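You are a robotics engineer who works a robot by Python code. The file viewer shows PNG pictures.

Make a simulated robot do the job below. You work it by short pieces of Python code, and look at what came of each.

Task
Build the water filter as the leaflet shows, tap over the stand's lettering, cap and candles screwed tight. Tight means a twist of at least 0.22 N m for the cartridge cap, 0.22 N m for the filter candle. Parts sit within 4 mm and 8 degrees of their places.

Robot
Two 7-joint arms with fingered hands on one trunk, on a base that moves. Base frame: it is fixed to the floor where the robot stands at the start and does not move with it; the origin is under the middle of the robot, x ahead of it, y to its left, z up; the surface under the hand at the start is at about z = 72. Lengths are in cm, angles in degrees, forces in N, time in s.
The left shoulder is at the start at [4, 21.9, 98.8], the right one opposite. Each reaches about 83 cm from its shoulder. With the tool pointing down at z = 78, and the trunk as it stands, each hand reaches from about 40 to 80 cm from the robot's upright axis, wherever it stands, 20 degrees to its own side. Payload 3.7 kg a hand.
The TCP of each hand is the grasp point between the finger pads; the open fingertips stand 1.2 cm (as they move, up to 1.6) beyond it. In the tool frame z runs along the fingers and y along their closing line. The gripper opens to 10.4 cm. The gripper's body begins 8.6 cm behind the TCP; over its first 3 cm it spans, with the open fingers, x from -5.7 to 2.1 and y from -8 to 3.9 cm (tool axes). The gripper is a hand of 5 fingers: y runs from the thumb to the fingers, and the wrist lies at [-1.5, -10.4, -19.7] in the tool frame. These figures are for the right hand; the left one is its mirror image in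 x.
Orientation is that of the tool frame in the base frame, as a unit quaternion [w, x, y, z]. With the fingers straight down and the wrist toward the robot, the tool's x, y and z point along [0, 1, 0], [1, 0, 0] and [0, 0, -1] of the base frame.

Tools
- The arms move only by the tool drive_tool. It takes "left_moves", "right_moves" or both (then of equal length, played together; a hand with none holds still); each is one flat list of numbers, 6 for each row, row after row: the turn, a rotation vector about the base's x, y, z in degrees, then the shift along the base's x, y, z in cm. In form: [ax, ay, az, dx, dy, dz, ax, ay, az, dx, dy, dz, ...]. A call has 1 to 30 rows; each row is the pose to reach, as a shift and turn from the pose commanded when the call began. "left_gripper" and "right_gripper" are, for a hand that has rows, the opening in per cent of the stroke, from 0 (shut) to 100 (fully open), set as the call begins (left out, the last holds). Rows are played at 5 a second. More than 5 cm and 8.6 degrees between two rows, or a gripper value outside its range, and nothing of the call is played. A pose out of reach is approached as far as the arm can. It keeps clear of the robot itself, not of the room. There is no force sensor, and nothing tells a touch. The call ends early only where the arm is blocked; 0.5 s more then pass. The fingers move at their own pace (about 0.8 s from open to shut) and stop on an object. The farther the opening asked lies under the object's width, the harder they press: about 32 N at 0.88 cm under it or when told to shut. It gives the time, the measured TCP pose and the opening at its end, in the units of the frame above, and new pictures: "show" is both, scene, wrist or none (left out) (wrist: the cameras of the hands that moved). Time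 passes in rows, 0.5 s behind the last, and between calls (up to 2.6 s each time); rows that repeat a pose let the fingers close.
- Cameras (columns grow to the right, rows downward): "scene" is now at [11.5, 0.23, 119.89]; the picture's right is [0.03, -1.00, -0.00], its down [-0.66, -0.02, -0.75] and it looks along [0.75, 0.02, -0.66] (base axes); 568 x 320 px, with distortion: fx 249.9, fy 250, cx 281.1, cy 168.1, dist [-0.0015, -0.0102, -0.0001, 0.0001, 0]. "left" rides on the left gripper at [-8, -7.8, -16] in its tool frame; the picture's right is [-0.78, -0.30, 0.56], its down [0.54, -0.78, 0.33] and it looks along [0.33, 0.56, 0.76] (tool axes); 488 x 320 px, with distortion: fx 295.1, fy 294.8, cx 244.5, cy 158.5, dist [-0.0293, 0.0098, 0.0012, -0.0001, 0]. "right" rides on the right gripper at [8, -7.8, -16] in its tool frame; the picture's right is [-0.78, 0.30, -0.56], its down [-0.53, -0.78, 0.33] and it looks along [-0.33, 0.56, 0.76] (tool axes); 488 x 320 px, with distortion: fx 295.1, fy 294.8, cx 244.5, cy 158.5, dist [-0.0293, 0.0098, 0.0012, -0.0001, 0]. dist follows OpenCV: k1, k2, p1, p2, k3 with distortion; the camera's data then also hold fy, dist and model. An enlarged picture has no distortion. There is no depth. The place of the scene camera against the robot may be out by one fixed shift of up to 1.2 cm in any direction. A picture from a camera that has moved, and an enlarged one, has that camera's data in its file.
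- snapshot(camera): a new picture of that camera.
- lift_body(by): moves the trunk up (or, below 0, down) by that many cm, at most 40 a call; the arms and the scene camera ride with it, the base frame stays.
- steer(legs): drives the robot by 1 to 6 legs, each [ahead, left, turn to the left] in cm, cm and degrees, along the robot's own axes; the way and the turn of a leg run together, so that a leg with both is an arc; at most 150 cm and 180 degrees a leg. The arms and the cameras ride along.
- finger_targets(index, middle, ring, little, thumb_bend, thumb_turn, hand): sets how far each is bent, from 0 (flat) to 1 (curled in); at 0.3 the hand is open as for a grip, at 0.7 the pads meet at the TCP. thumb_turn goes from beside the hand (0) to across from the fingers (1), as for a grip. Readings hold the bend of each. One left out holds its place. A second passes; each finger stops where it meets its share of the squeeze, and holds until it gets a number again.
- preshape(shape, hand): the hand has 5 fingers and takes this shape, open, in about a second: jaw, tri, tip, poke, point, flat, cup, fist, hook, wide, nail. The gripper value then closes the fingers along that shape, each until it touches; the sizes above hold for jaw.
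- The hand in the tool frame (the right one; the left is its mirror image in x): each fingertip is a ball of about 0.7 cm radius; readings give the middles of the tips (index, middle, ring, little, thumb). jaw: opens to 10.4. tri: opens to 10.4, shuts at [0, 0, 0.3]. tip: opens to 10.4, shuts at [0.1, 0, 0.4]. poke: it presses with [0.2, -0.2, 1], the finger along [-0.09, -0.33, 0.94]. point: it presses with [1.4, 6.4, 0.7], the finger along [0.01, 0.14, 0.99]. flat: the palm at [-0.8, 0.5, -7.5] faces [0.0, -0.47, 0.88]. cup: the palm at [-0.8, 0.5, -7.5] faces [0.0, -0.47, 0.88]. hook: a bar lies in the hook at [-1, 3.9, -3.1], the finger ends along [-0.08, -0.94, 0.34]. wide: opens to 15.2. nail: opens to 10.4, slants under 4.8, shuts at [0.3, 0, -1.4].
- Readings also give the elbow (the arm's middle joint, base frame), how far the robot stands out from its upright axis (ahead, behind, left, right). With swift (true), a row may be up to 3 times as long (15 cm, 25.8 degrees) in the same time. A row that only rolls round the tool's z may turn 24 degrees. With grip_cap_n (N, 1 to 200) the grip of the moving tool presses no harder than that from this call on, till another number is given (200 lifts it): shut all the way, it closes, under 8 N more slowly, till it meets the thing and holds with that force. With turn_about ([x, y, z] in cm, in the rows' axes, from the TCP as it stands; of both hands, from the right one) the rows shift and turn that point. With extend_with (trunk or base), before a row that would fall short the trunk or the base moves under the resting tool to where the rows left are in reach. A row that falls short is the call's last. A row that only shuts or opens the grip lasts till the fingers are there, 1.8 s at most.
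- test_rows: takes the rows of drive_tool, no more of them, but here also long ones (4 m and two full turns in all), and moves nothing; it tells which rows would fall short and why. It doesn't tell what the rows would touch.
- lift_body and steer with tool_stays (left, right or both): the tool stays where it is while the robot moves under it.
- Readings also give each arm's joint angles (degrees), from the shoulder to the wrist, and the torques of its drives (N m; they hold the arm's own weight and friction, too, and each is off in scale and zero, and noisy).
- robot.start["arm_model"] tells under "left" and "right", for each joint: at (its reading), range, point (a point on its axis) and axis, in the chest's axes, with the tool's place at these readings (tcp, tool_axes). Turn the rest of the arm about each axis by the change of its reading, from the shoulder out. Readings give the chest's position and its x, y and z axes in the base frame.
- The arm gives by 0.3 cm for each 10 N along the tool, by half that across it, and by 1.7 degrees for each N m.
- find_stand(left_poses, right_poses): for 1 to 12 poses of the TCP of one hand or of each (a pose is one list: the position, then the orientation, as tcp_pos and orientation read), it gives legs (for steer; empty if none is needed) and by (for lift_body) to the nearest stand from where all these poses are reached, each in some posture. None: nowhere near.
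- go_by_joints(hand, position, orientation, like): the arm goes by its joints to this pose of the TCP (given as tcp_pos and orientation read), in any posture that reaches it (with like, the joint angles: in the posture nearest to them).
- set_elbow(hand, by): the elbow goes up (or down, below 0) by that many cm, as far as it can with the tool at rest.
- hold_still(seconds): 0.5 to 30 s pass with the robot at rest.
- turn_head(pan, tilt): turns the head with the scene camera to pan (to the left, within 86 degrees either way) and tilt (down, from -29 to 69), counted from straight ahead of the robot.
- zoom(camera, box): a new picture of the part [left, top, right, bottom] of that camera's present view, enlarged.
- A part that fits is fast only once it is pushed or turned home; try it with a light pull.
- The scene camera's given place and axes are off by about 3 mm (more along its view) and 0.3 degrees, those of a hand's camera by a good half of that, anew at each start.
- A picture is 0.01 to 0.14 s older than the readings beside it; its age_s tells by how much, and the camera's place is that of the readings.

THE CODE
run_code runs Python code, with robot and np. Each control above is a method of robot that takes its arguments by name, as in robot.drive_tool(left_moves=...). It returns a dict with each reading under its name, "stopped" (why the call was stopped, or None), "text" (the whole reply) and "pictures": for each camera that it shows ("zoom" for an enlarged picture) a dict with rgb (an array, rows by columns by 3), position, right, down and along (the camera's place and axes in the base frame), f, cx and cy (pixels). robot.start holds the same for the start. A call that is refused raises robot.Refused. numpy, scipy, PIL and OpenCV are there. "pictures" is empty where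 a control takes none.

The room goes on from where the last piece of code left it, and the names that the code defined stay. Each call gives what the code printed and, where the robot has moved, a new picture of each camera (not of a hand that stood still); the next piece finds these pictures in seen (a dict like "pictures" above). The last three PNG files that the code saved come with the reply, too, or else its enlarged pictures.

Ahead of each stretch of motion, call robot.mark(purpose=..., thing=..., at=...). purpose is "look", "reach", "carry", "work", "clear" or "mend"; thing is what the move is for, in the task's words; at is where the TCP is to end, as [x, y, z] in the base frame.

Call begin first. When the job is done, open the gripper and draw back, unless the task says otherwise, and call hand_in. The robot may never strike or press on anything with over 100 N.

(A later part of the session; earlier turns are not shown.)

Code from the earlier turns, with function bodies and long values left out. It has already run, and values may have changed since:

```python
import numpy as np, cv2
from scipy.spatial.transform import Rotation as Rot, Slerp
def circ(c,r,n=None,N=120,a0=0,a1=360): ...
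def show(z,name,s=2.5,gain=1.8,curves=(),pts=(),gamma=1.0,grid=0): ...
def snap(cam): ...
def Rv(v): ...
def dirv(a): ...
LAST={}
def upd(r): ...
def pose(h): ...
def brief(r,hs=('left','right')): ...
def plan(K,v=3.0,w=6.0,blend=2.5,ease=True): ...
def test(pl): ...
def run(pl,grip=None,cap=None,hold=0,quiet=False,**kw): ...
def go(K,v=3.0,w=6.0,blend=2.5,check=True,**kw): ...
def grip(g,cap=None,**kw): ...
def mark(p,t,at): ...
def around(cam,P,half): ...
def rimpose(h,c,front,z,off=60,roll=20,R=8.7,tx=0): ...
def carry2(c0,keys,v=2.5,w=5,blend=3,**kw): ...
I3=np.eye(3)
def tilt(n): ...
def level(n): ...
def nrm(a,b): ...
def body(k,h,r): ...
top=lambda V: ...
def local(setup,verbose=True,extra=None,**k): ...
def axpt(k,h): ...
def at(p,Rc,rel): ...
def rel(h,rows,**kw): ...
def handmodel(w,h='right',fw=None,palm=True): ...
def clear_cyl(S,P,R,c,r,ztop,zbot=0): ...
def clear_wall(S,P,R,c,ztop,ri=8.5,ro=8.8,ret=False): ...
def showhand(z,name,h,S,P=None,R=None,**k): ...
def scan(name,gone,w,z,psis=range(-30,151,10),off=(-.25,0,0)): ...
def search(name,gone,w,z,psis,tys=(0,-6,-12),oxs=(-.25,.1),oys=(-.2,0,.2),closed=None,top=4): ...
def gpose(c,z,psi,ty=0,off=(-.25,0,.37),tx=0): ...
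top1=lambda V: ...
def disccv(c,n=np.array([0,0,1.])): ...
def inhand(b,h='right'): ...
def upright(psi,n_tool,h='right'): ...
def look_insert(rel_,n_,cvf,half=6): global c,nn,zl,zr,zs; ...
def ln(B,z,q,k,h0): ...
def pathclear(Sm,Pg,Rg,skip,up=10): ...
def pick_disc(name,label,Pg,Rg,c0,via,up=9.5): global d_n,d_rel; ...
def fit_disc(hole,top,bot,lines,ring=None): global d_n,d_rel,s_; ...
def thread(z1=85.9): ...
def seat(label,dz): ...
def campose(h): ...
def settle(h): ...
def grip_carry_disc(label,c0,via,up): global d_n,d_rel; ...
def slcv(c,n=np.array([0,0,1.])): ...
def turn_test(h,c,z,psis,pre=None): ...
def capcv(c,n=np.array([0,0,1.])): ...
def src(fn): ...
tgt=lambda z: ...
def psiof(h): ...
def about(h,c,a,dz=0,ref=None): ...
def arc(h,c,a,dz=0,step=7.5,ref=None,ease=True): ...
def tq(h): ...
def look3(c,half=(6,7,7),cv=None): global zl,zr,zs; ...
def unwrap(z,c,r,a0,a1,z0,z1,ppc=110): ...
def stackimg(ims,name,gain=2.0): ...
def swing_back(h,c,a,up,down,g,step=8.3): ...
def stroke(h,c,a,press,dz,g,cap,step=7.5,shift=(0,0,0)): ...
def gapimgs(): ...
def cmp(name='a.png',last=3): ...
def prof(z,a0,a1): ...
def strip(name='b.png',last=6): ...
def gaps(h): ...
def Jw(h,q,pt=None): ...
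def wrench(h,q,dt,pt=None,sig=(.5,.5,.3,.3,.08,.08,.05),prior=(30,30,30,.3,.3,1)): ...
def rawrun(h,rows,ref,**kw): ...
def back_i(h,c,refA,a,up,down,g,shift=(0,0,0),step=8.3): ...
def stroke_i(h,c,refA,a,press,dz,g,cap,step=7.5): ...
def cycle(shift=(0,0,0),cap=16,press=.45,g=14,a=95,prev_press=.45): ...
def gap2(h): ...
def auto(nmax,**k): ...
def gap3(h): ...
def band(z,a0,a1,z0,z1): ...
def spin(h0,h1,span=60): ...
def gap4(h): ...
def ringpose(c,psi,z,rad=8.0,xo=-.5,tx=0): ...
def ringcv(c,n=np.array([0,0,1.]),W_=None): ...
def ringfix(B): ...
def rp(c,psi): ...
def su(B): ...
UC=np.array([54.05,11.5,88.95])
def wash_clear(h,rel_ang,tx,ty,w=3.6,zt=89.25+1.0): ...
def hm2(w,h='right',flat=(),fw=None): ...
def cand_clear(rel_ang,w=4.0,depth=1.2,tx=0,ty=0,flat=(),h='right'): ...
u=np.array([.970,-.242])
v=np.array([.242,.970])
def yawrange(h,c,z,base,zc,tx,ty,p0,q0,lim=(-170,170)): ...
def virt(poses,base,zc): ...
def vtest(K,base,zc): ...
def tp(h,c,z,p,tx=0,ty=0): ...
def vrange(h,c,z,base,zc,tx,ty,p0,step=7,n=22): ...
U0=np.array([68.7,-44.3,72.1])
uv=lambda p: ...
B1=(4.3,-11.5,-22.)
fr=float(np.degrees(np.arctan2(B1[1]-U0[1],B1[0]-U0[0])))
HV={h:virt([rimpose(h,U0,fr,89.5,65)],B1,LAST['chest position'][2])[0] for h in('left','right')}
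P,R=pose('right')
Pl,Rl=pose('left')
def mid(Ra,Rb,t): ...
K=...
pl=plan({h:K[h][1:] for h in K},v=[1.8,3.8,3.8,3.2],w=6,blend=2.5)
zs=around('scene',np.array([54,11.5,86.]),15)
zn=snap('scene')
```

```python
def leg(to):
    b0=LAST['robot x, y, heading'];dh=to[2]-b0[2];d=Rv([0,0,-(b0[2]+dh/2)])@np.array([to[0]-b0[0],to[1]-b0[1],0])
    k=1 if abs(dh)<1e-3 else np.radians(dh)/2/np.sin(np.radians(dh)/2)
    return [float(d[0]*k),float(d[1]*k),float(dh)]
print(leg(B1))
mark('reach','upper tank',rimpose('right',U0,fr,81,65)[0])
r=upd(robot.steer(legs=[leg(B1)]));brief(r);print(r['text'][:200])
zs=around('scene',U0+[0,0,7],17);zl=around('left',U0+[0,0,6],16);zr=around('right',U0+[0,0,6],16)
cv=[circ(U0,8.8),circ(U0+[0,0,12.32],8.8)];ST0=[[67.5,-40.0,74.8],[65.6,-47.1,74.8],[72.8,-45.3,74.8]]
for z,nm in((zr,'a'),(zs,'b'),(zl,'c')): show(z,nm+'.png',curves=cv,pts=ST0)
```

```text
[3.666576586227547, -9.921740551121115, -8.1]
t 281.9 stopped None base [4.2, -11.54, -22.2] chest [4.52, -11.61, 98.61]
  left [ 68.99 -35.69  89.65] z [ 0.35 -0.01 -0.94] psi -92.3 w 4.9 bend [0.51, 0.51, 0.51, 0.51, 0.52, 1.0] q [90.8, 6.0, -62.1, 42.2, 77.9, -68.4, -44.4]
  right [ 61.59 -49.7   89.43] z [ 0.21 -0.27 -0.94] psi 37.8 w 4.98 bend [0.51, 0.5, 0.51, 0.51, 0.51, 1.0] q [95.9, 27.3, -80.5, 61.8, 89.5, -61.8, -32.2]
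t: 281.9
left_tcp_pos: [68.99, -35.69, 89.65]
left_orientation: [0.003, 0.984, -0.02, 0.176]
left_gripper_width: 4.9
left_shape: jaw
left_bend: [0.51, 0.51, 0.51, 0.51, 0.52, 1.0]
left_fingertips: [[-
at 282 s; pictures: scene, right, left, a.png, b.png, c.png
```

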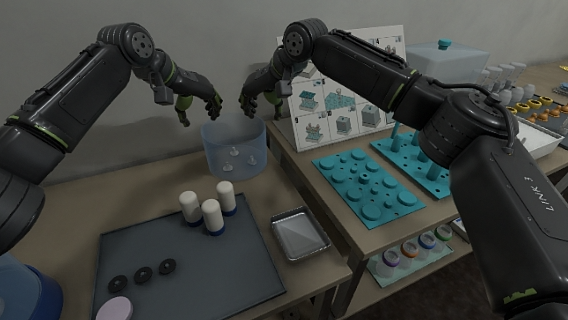

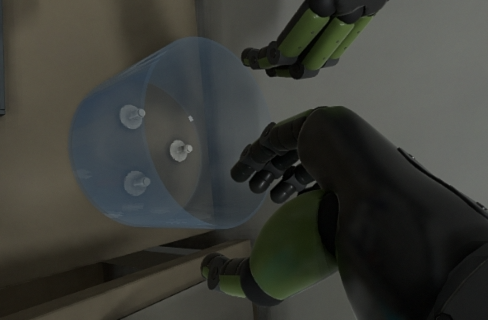

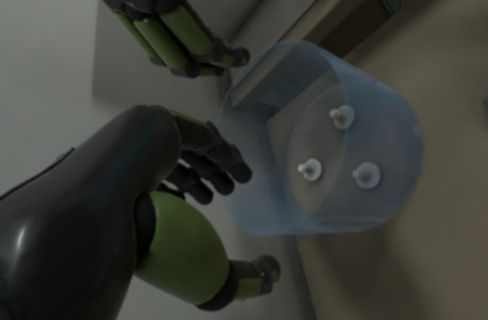

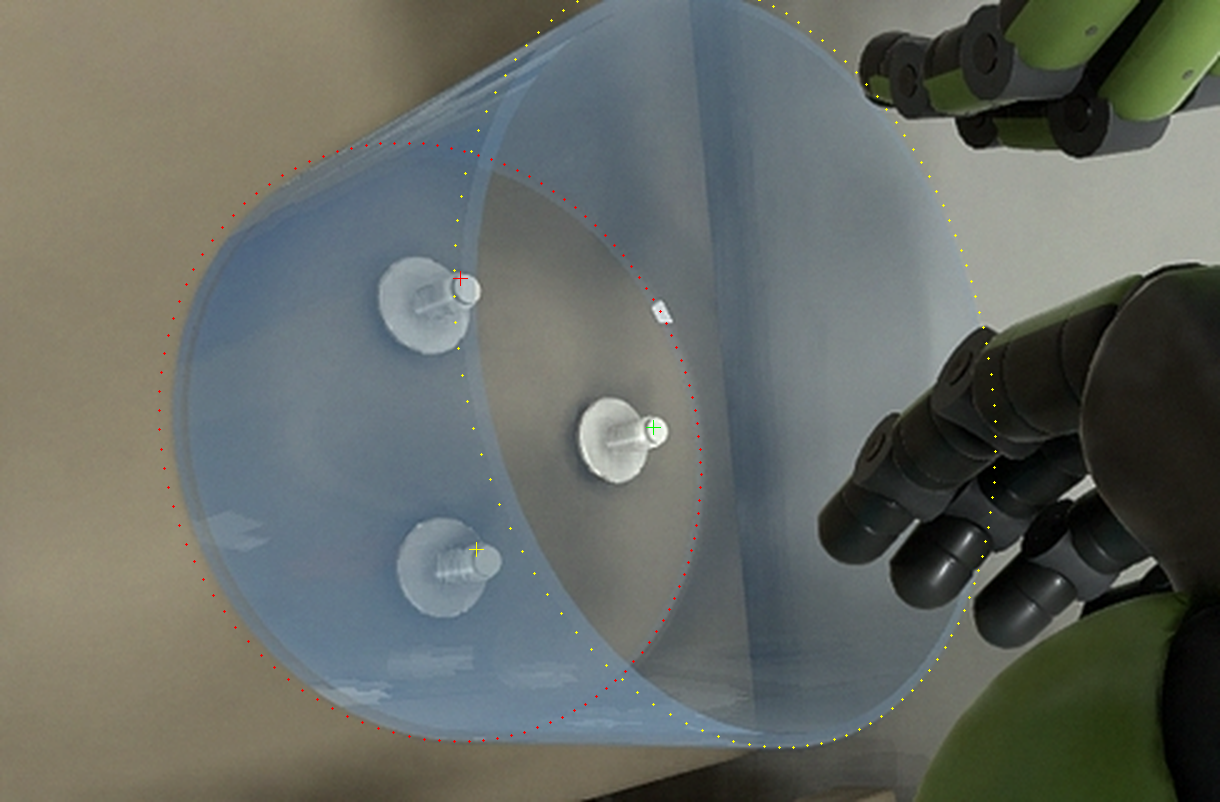

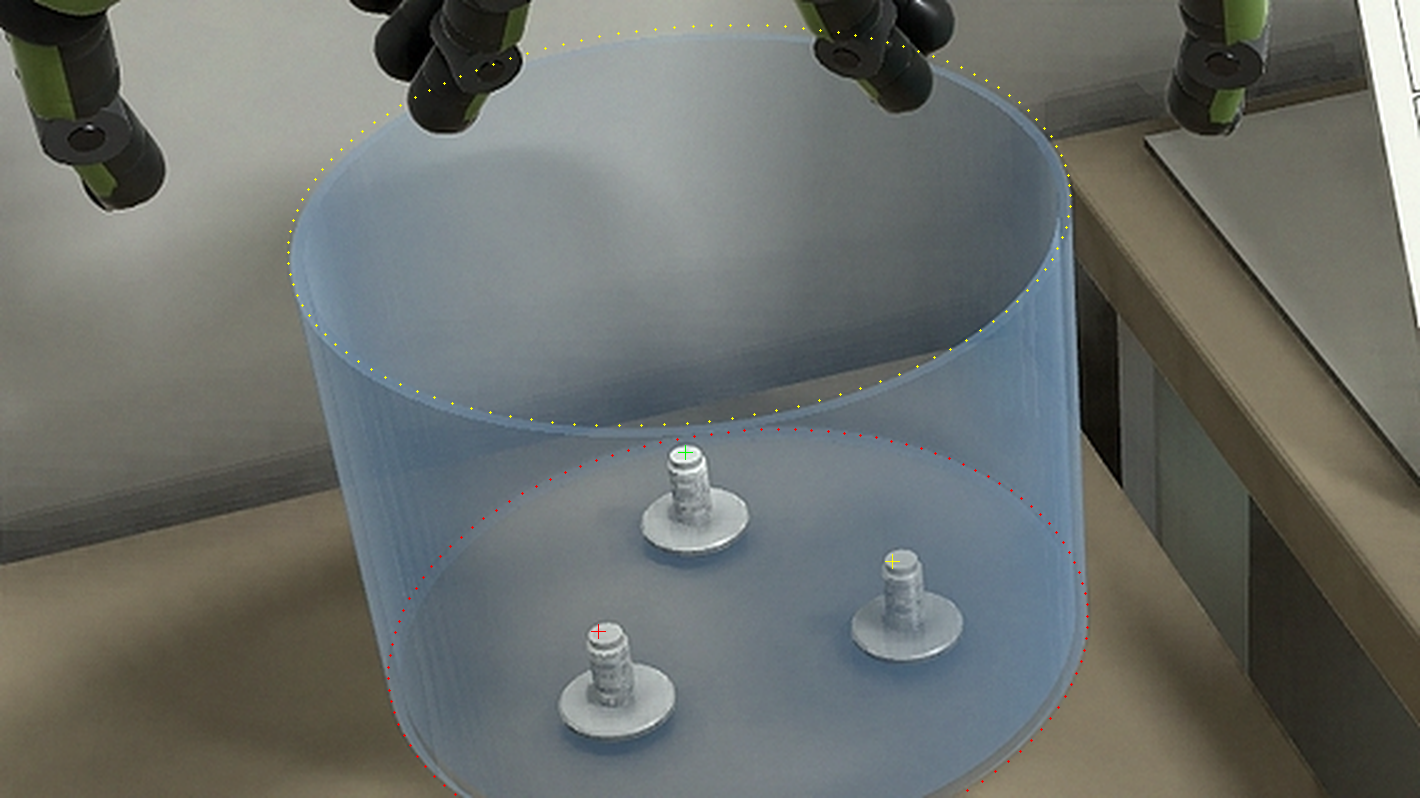

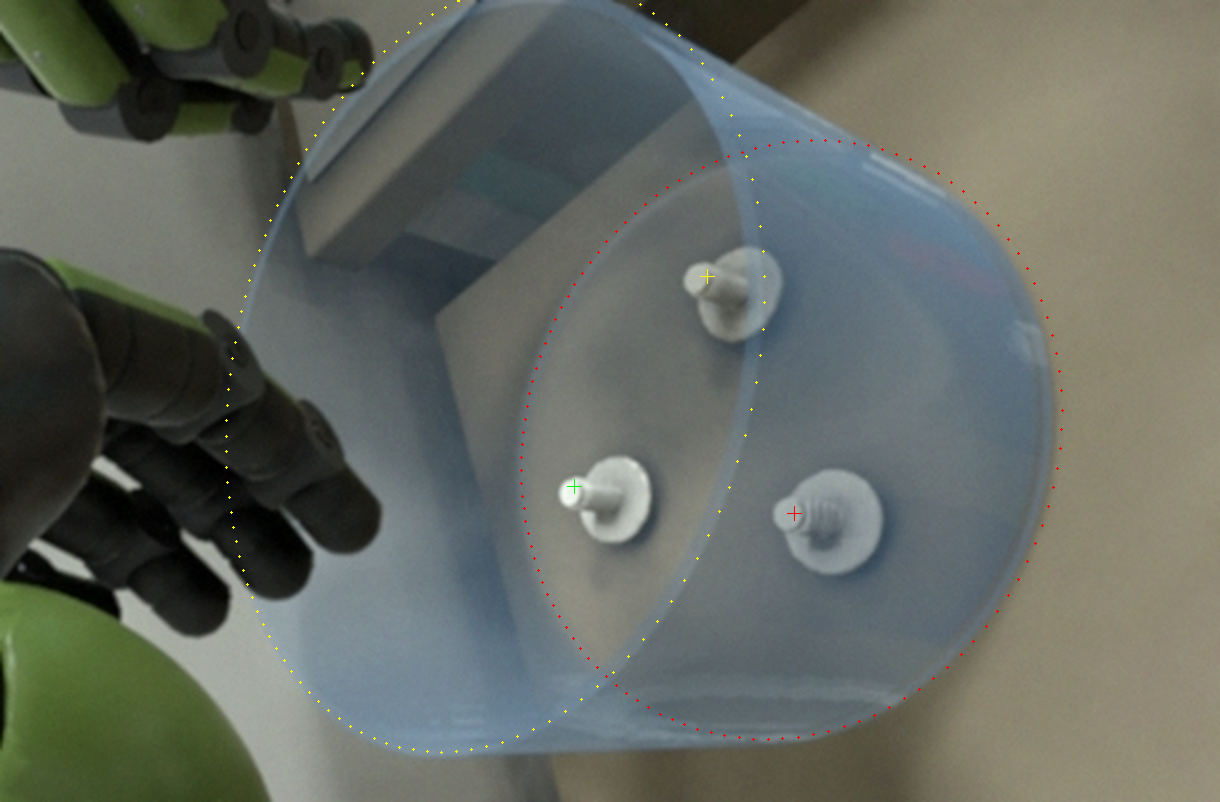

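```python
def studpt(k,i,h):
    def fn(V):
        b=V[k];n=nrm(*b[3:5]) if len(b)>=5 else np.array([0,0,1.]);Q=level(n).T
        return b[:3]+Q@(V['sr'][0]*dirv(V[k+'yaw'][0]+120*i)+[0,0,V[h][0] if isinstance(h,str) else h])
    return fn
def studci(k,i,h,r):
    f=studpt(k,i,h)
    return lambda V:(f(V),V[r][0] if isinstance(r,str) else r,nrm(*V[k][3:5]) if len(V[k])>=5 else None)
def su(B):
    B.var('ut',U0,[1,1,.08]);B.var('utyaw',106);B.var('sr',4.3);B.var('sh',2.8);B.var('fh',.6);B.var('fr',1.3);B.var('H',12.1);B.var('R',8.78,.05)
    for z,pp in((zr,[(466,290),(487,562),(655,431)]),(zs,[(606,633),(901,560),(686,454)]),(zl,[(788,514),(699,280),(572,493)])):
        for i,q in enumerate(pp):B.pt(z,q,studpt('ut',i,'sh'))
    B.ci(zs,[(559,705),(580,729),(615,736),(660,722),(676,695),(645,666)],studci('ut',0,'fh','fr'),name='f0 s')
    B.ci(zs,[(852,628),(872,651),(905,657),(948,644),(963,620),(935,593)],studci('ut',1,'fh','fr'),name='f1 s')
    B.ci(zs,[(642,522),(662,545),(693,550),(735,537),(749,513),(722,489)],studci('ut',2,'fh','fr'),name='f2 s')
    B.ci(zr,[(381,300),(415,257),(432,353),(395,335)],studci('ut',0,'fh','fr'),name='f0 r')
    B.ci(zr,[(400,567),(440,519),(445,617),(412,600)],studci('ut',1,'fh','fr'),name='f1 r')
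    B.ci(zl,[(881,520),(835,470),(835,573),(868,485)],studci('ut',0,'fh','fr'),name='f0 l')
    B.ci(zs,[(292,258),(305,210),(350,152),(560,47),(650,35),(740,31),(980,78),(1040,130),(1070,195),(340,368),(430,410),(540,433),(650,437),(780,422),(900,383),(1000,318)],body('ut','H','R'),name='rim s')
    B.ci(zr,[(510,75),(480,170),(463,280),(470,400),(495,500),(545,600),(620,683),(700,732),(790,747),(870,725),(940,652),(960,245),(910,130),(830,45)],body('ut','H','R'),name='rim r')
    B.ci(zl,[(660,30),(720,110),(752,220),(758,340),(738,460),(690,575),(620,668),(530,735),(440,757),(350,735),(280,660),(245,320),(280,210),(330,120)],body('ut','H','R'),name='rim l')
    B.ci(zr,[(215,255),(185,320),(172,410),(185,520),(230,620),(300,697),(380,735)],body('ut',0,'R'),name='bot r')
    B.ci(zl,[(980,218),(1030,295),(1055,400),(1045,510),(1000,610),(920,690),(850,728)],body('ut',0,'R'),name='bot l')
B,Wl=local(su);UT=dict(Wl)
def utcv(b,yaw):
    V={**UT,'x':np.array(b,float),'xyaw':[yaw]};n=nrm(*b[3:5]) if len(b)>=5 else np.array([0,0,1.]);c=np.array(b[:3])
    return [circ(c,UT['R'][0],n),circ(c+n*UT['H'][0],UT['R'][0],n)]+[circ(studpt('x',i,'fh')(V),UT['fr'][0],n,N=24) for i in range(3)],[studpt('x',i,'sh')(V) for i in range(3)]
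cv,pp=utcv(Wl['ut'],Wl['utyaw'][0])
for z,nm in((zr,'a'),(zs,'b')): show(B.view(z),nm+'.png',curves=cv,pts=pp)
zz=around('scene',np.array(pp[0])-[0,0,1],3);show(zz,'c.png',gain=1.4)
```

```text
cost 74.2 n 128
  ut [ 68.9  -44.38  72.03] +- [0.06 0.05 0.07]
  utyaw [106.27] +- [0.15]
  sr [4.31] +- [0.01]
  sh [2.58] +- [0.05]
  fh [0.58] +- [0.05]
  fr [1.39] +- [0.01]
  H [12.2] +- [0.05]
  R [8.84] +- [0.02]
  worst [('right', 'bot r', 2.0), ('right', 'rim r', 1.8), ('scene', 'rim s', 1.6), ('right', '<function stud', 0.8), ('scene', '<function stud', 0.7)]
at 282 s; pictures: a.png, b.png, c.png
```

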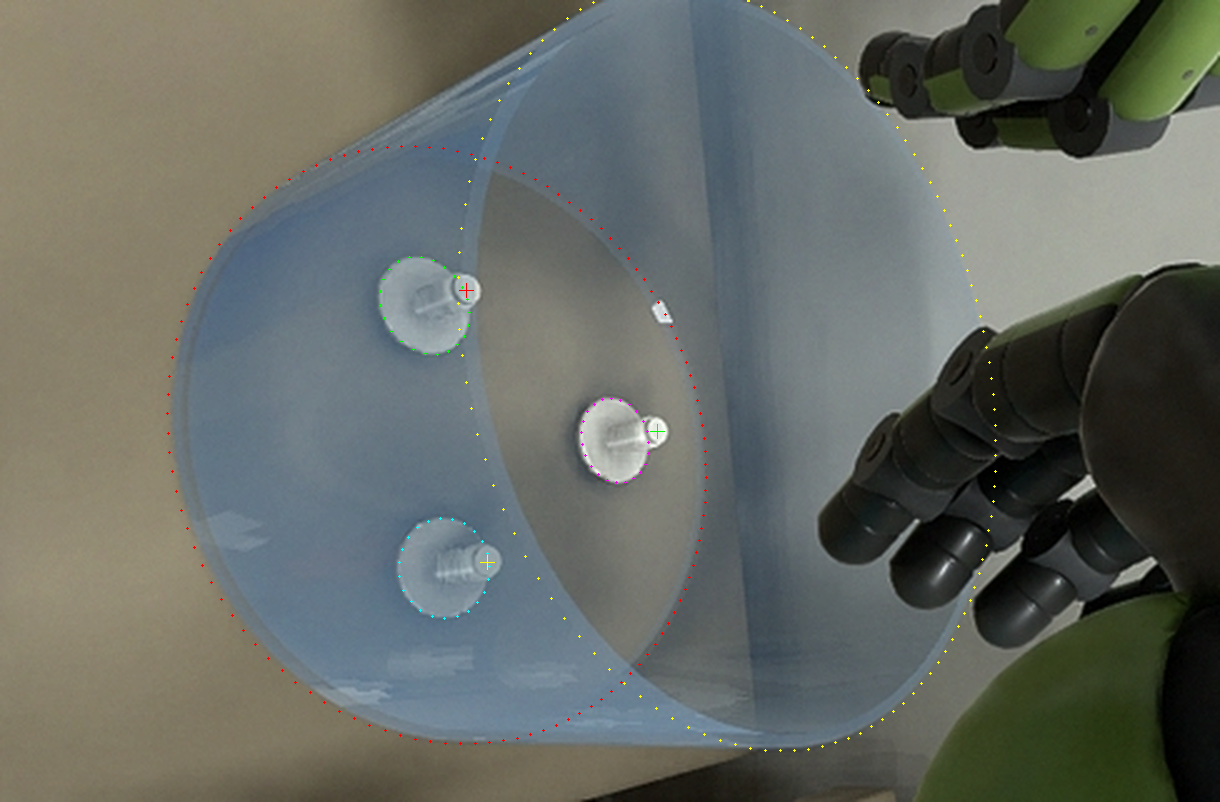

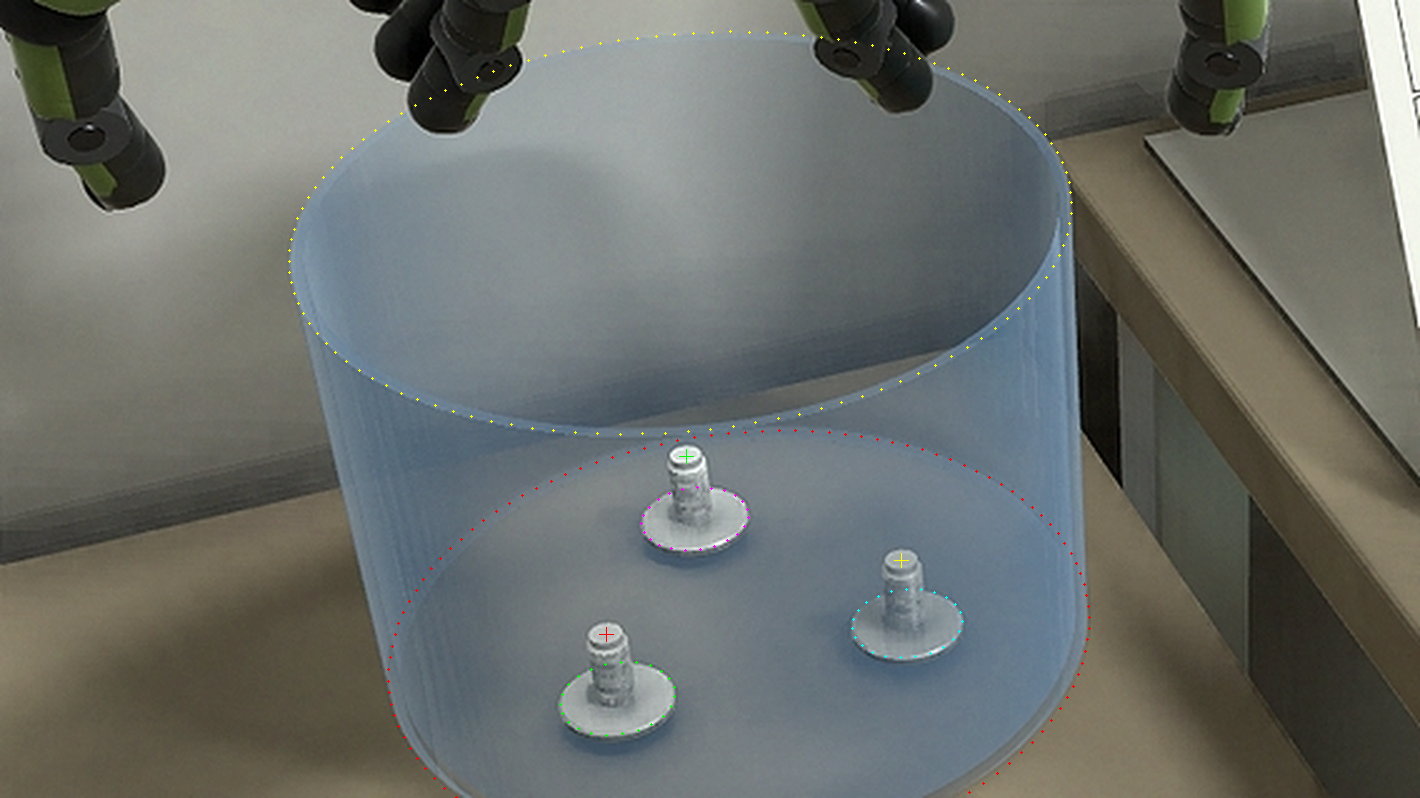

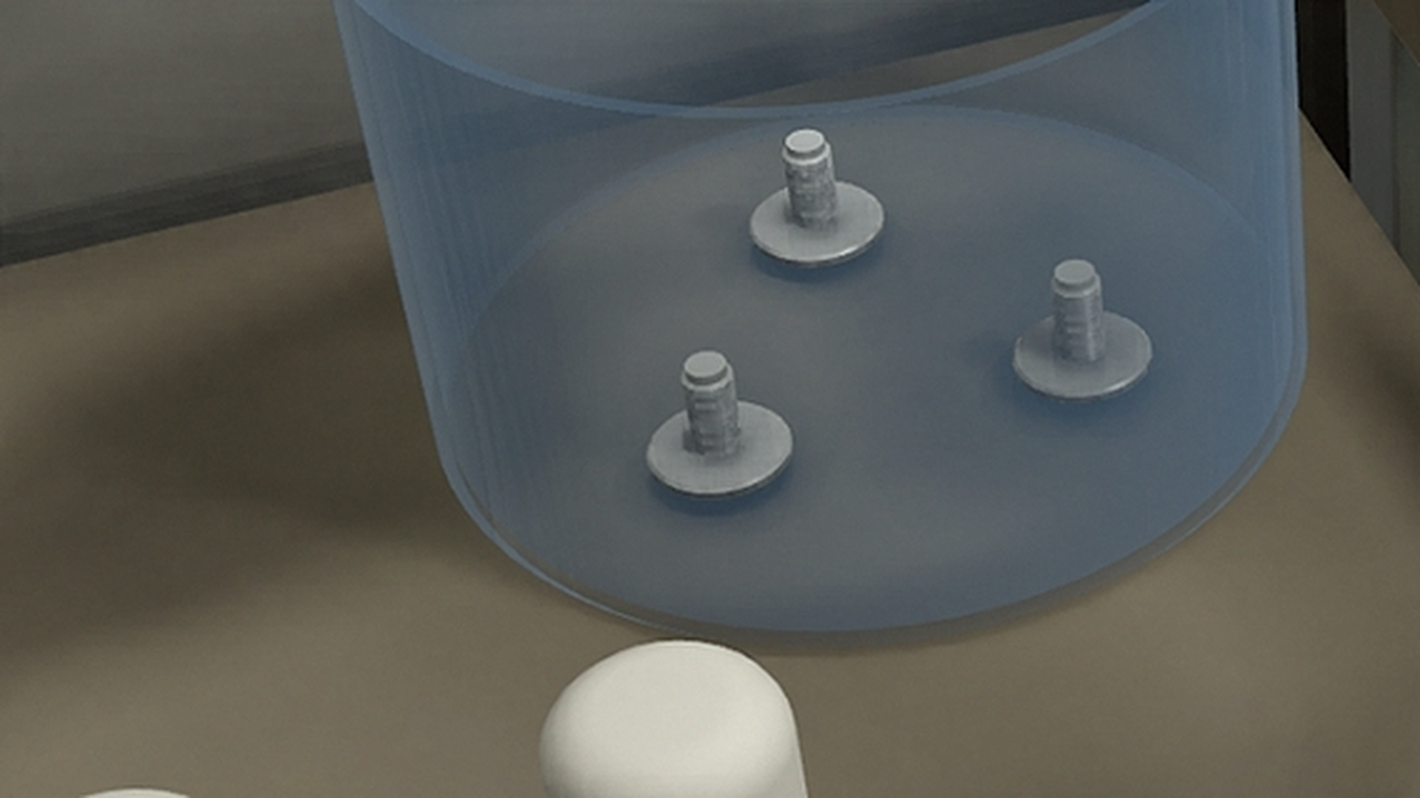

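```python
U0=np.array([68.9,-44.38,72.08])
for h in('left','right'):print(h,pose(h)[0],campose(h)[0])
G_={h:rimpose(h,U0,fr,80.85,65) for h in('left','right')}
print({h:G_[h][0] for h in G_})
K={h:[(G_[h][0]+[0,0,5],G_[h][1]),G_[h]] for h in G_}
r=go(K,v=[1.8,1.5],blend=2.5)
zs=around('scene',U0+[0,0,8],19);zl=around('left',pose('left')[0],9);zr=around('right',pose('right')[0],9)
cv,pp=utcv(U0,106.27)
for z,nm in((zr,'a'),(zs,'b'),(zl,'c')): show(z,nm+'.png',curves=cv,pts=pp)
```

```text
left [ 68.99 -35.69  89.65] [ 68.98 -35.75  89.59]
right [ 61.59 -49.7   89.43] [ 61.64 -49.73  89.47]
{'left': array([ 69.2 , -35.69,  80.85]), 'right': array([ 62.05, -49.74,  80.85])}
t 284.1 stopped None base [4.2, -11.53, -22.2] chest [4.52, -11.62, 98.61]
  left [ 69.17 -35.7   80.85] z [ 0.34 -0.01 -0.94] psi -91.8 w 4.9 bend [0.51, 0.51, 0.51, 0.51, 0.52, 1.0] q [81.3, 7.9, -63.0, 46.6, 73.9, -61.4, -43.8]
  right [ 61.99 -49.7   80.93] z [ 0.21 -0.27 -0.94] psi 37.8 w 4.98 bend [0.51, 0.5, 0.51, 0.51, 0.51, 1.0] q [87.1, 28.2, -81.2, 63.9, 84.7, -54.0, -31.8]
at 284 s; pictures: scene, right, left, a.png, b.png, c.png
```

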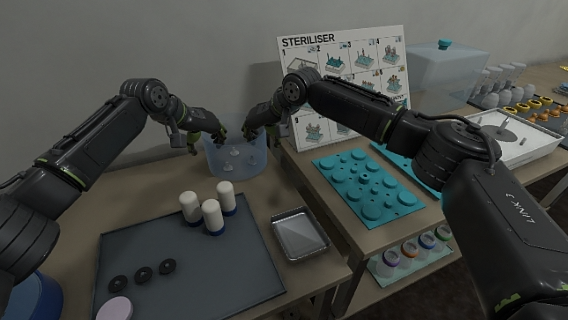

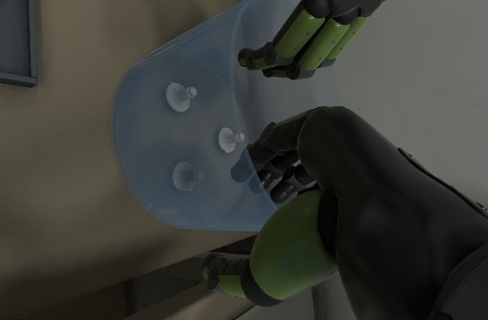

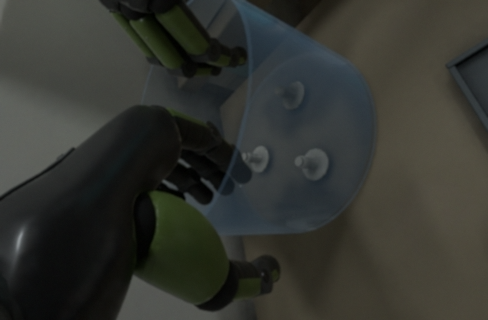

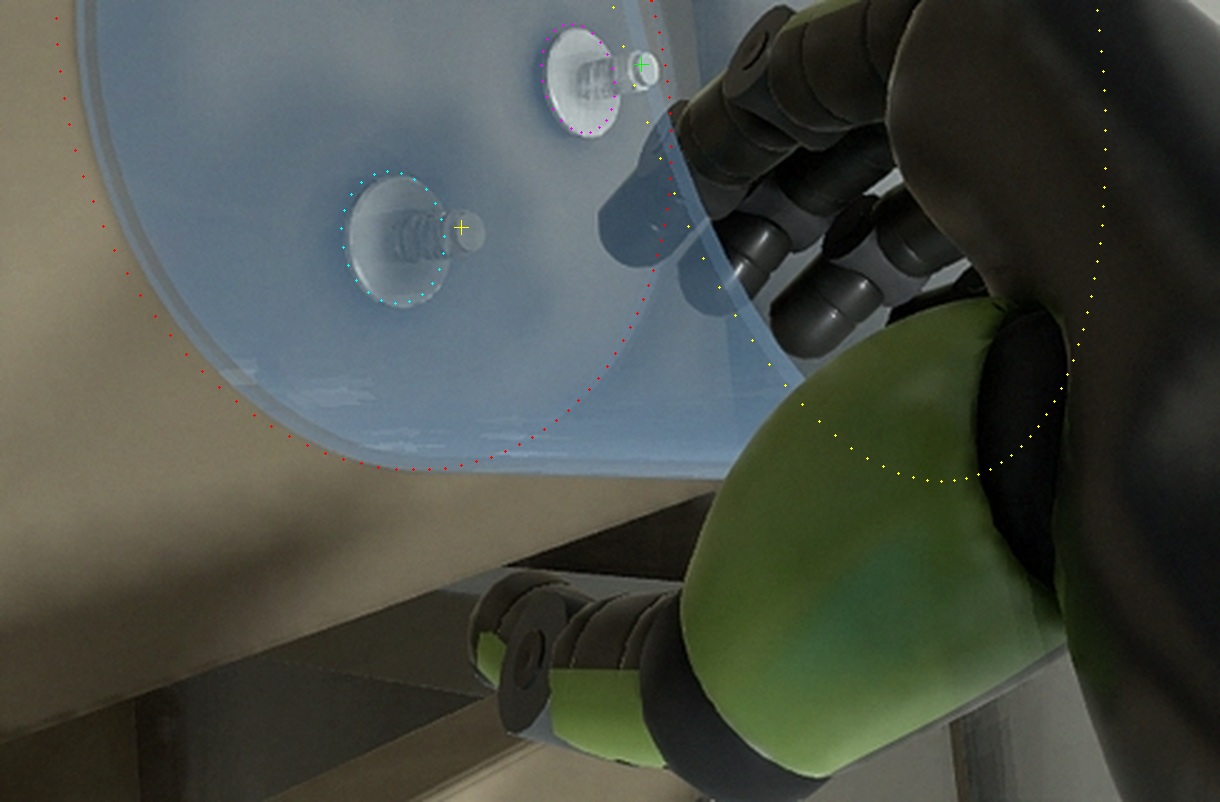

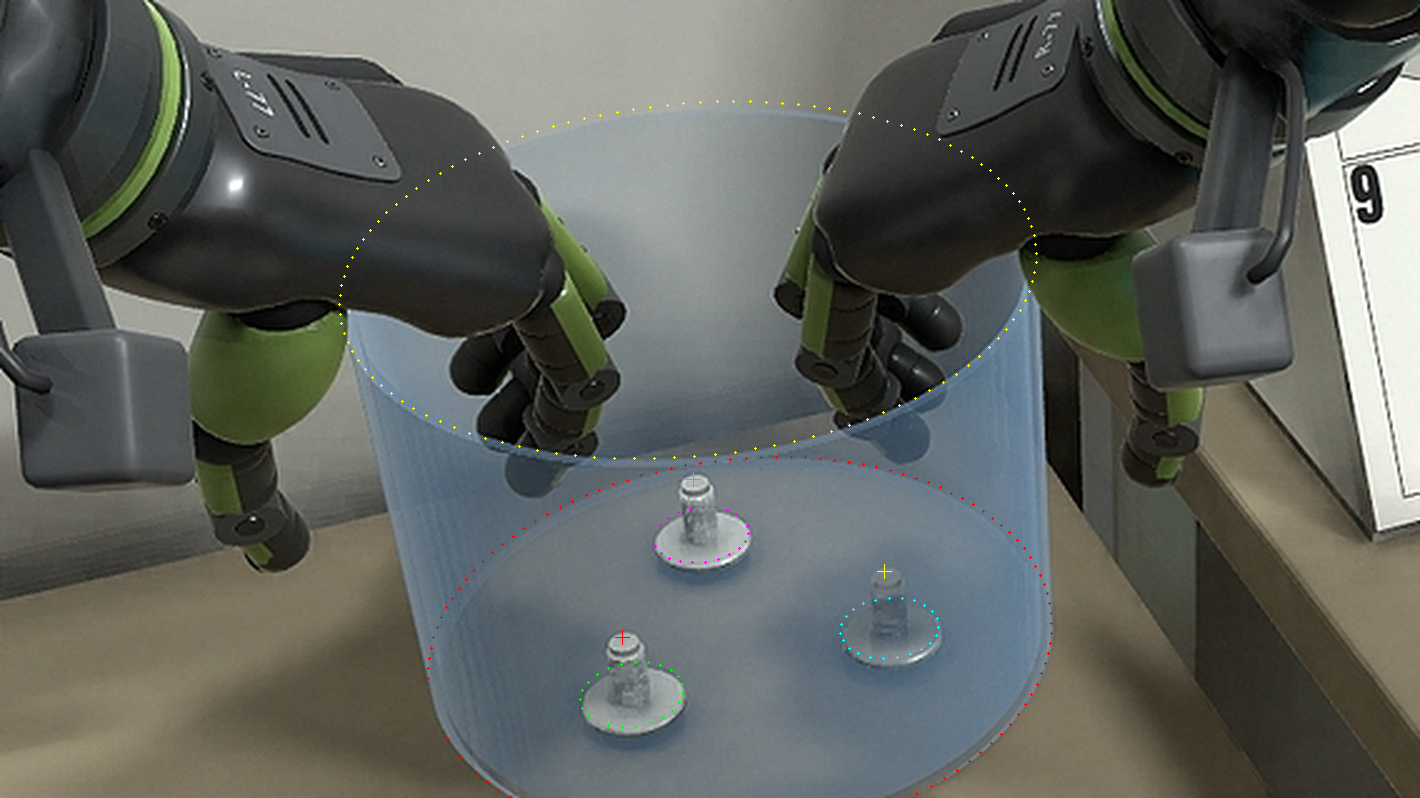

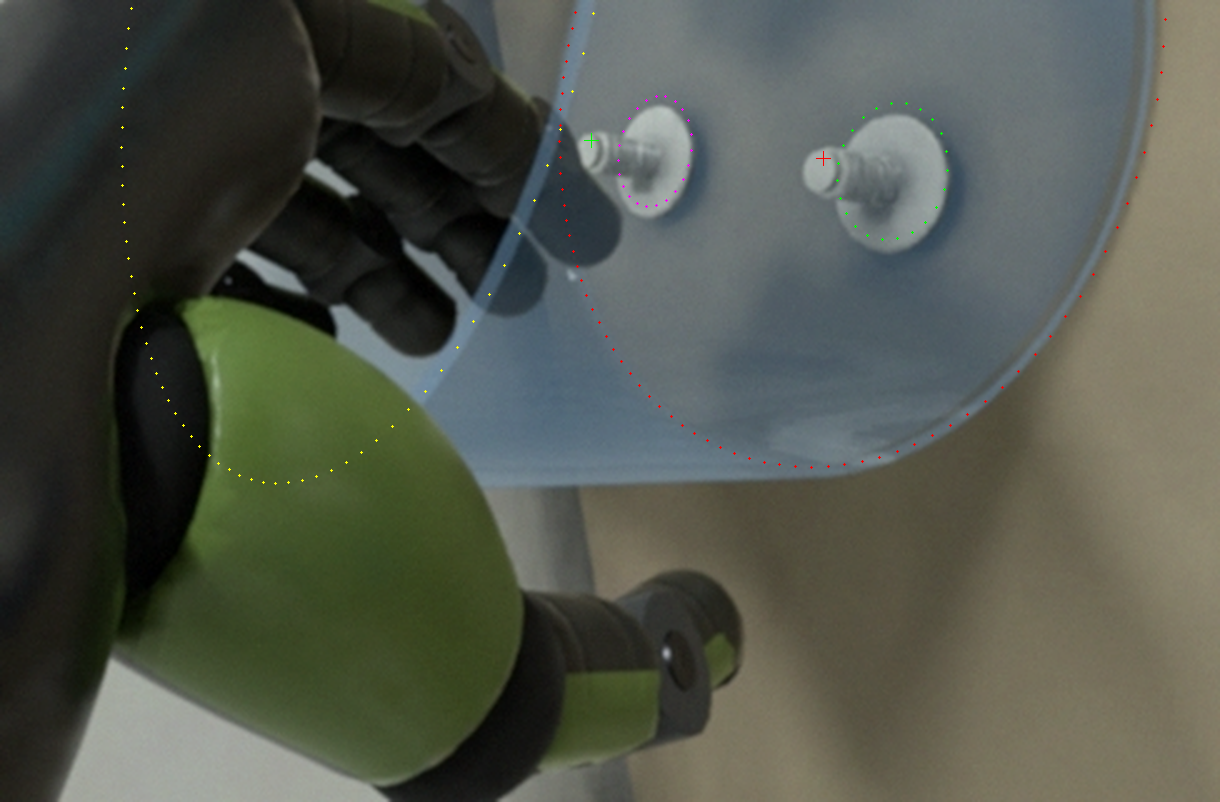

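```python
r=grip({'left':0,'right':0},cap=16);print(LAST['left_fingertips'],LAST['right_fingertips'])
REF={h:pose(h) for h in('left','right')}
def two(c,yaw): return {h:(np.array(c)+Rv([0,0,yaw])@(REF[h][0]-U0),Rv([0,0,yaw])@REF[h][1]) for h in REF}
for vv,uu in((28,7),(28,4),(32,5)):
  for zc in(104.6,108.6):
    b_=(*(uu*u+vv*v),-14)
    T_=[two(UC+[0,0,z],12.9) for z in(4,0,6)]
    print(np.round(b_,1),zc,vtest({h:[t[h] for t in T_] for h in REF},b_,zc),vtest({'right':[tp('right',c_,z,p,tx) for c_,z,p,tx in(([49.08,-7.55],73.6,0,0),([47,-16.1],73.6,0,0),([53,-32.6],80.2,-30,10),([53,-32.6],100,-30,10))]},b_,zc))
```

```text
t 286.4 stopped None base [4.2, -11.53, -22.2] chest [4.51, -11.62, 98.61]
  left [ 69.17 -35.84  80.81] z [ 0.34 -0.01 -0.94] psi -92.0 w 0.0 bend [0.7, 0.7, 0.68, 0.67, 0.69, 1.0] q [81.3, 7.8, -63.0, 46.3, 74.0, -61.4, -44.1]
  right [ 62.02 -49.66  80.91] z [ 0.21 -0.27 -0.94] psi 38.0 w 0.0 bend [0.69, 0.69, 0.66, 0.65, 0.7, 1.0] q [87.2, 28.2, -81.2, 63.9, 84.7, -54.0, -31.8]
[[-0.58, 0.59, 0.36], [1.07, 0.61, 0.49], [2.7, 1.1, 0.0], [4.24, 1.29, -1.2], [-0.01, -0.86, 0.31]] [[0.58, 0.63, 0.54], [-1.1, 0.83, 0.37], [-2.7, 1.2, 0.11], [-4.2, 1.63, -1.16], [-0.06, -0.65, 0.34]]
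[ 13.6  25.5 -14. ] 104.6 {'left': ([], ''), 'right': ([], '')} {'right': ([], '')}
[ 13.6  25.5 -14. ] 108.6 {'left': ([], ''), 'right': ([], '')} {'right': ([], '')}
[ 10.7  26.2 -14. ] 104.6 {'left': ([], ''), 'right': ([], '')} {'right': ([], '')}
[ 10.7  26.2 -14. ] 108.6 {'left': ([], ''), 'right': ([], '')} {'right': ([], '')}
[ 12.6  29.8 -14. ] 104.6 {'left': ([], ''), 'right': ([], '')} {'right': ([], '')}
[ 12.6  29.8 -14. ] 108.6 {'left': ([], ''), 'right': ([], '')} {'right': ([], '')}
at 286 s; pictures: scene, right, left
```

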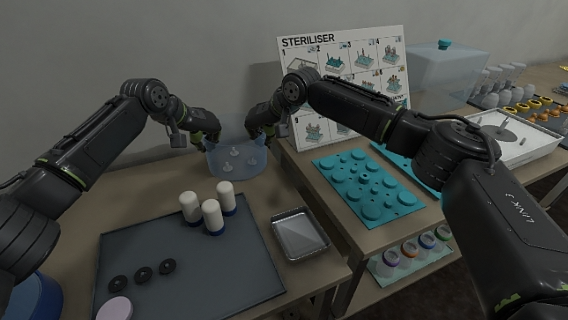

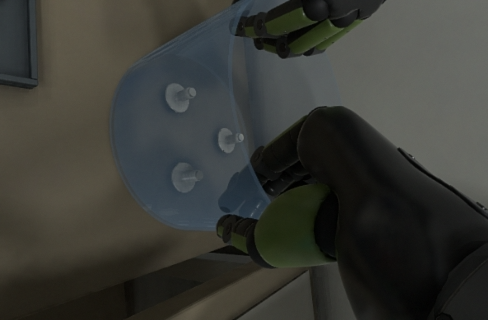

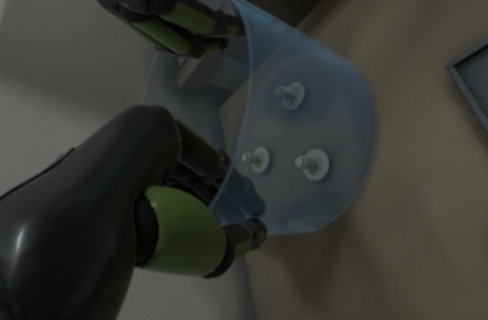

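```python
B2=(*(5.5*u+28*v),-14.)
b0=LAST['robot x, y, heading'];Qv=Rv([0,0,b0[2]-B2[2]])
cv_=np.array([b0[0],b0[1],0])+Qv@(UC-np.array([B2[0],B2[1],0]));cv_[2]=85.6;yawv=12.9+(b0[2]-B2[2]);print(B2,cv_,yawv)
mark('carry','upper tank',two(UC,12.9)['right'][0])
r=carry2(U0,[(U0+[0,0,3],I3),(np.array([67,-43.5,85.3]),Rv([0,0,yawv*.2])),(cv_,Rv([0,0,yawv]))],v=[1.2,2.4,2.8],blend=3,grip={'left':0,'right':0},cap=28)
print(LAST['stands out'],LAST['left_elbow'],LAST['right_elbow'])
def utnow():
    out=[]
    for h in REF:
        P,R=pose(h);Q=R@REF[h][1].T;out.append((P+Q@(U0-REF[h][0]),Q))
    c=(out[0][0]+out[1][0])/2;Q=mid(out[0][1],out[1][1],.5);x=Q@dirv(106.27)
    return np.r_[c,tilt(Q[:,2])],float(np.degrees(np.arctan2(x[1],x[0])))
b,yw=utnow();print(b,yw)
cv,pp=utcv(b,yw);zs=around('scene',b[:3]+[0,0,6],19);zl=around('left',b[:3]+[0,0,4],13);zr=around('right',b[:3]+[0,0,4],13)
for z,nm in((zr,'a'),(zs,'b'),(zl,'c')): show(z,nm+'.png',curves=cv,pts=pp)
```

```text
(np.float64(12.111), np.float64(25.829), -14.0) [ 43.67 -31.69  85.6 ] 4.700000000000001
t 290.7 stopped None base [4.21, -11.53, -22.2] chest [4.29, -11.74, 98.63]
  left [ 43.11 -23.11  94.36] z [ 0.34  0.02 -0.94] psi -88.0 w 0.0 bend [0.71, 0.7, 0.69, 0.68, 0.7, 1.0] q [91.1, 32.1, -58.8, 122.6, 77.2, -88.8, 15.5]
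  right [ 37.34 -37.55  94.36] z [ 0.23 -0.25 -0.94] psi 42.6 w 0.0 bend [0.7, 0.7, 0.68, 0.66, 0.71, 1.0] q [107.0, 52.8, -76.2, 126.6, 89.8, -71.9, 7.7]
[45.7, 42.8, 44.6, 52.9] [47.88, 10.88, 100.31] [8.75, -62.78, 105.18]
[ 43.6  -31.67  85.57   0.04  -0.14] 110.5896307776358
at 291 s; pictures: scene, right, left, a.png, b.png, c.png
```

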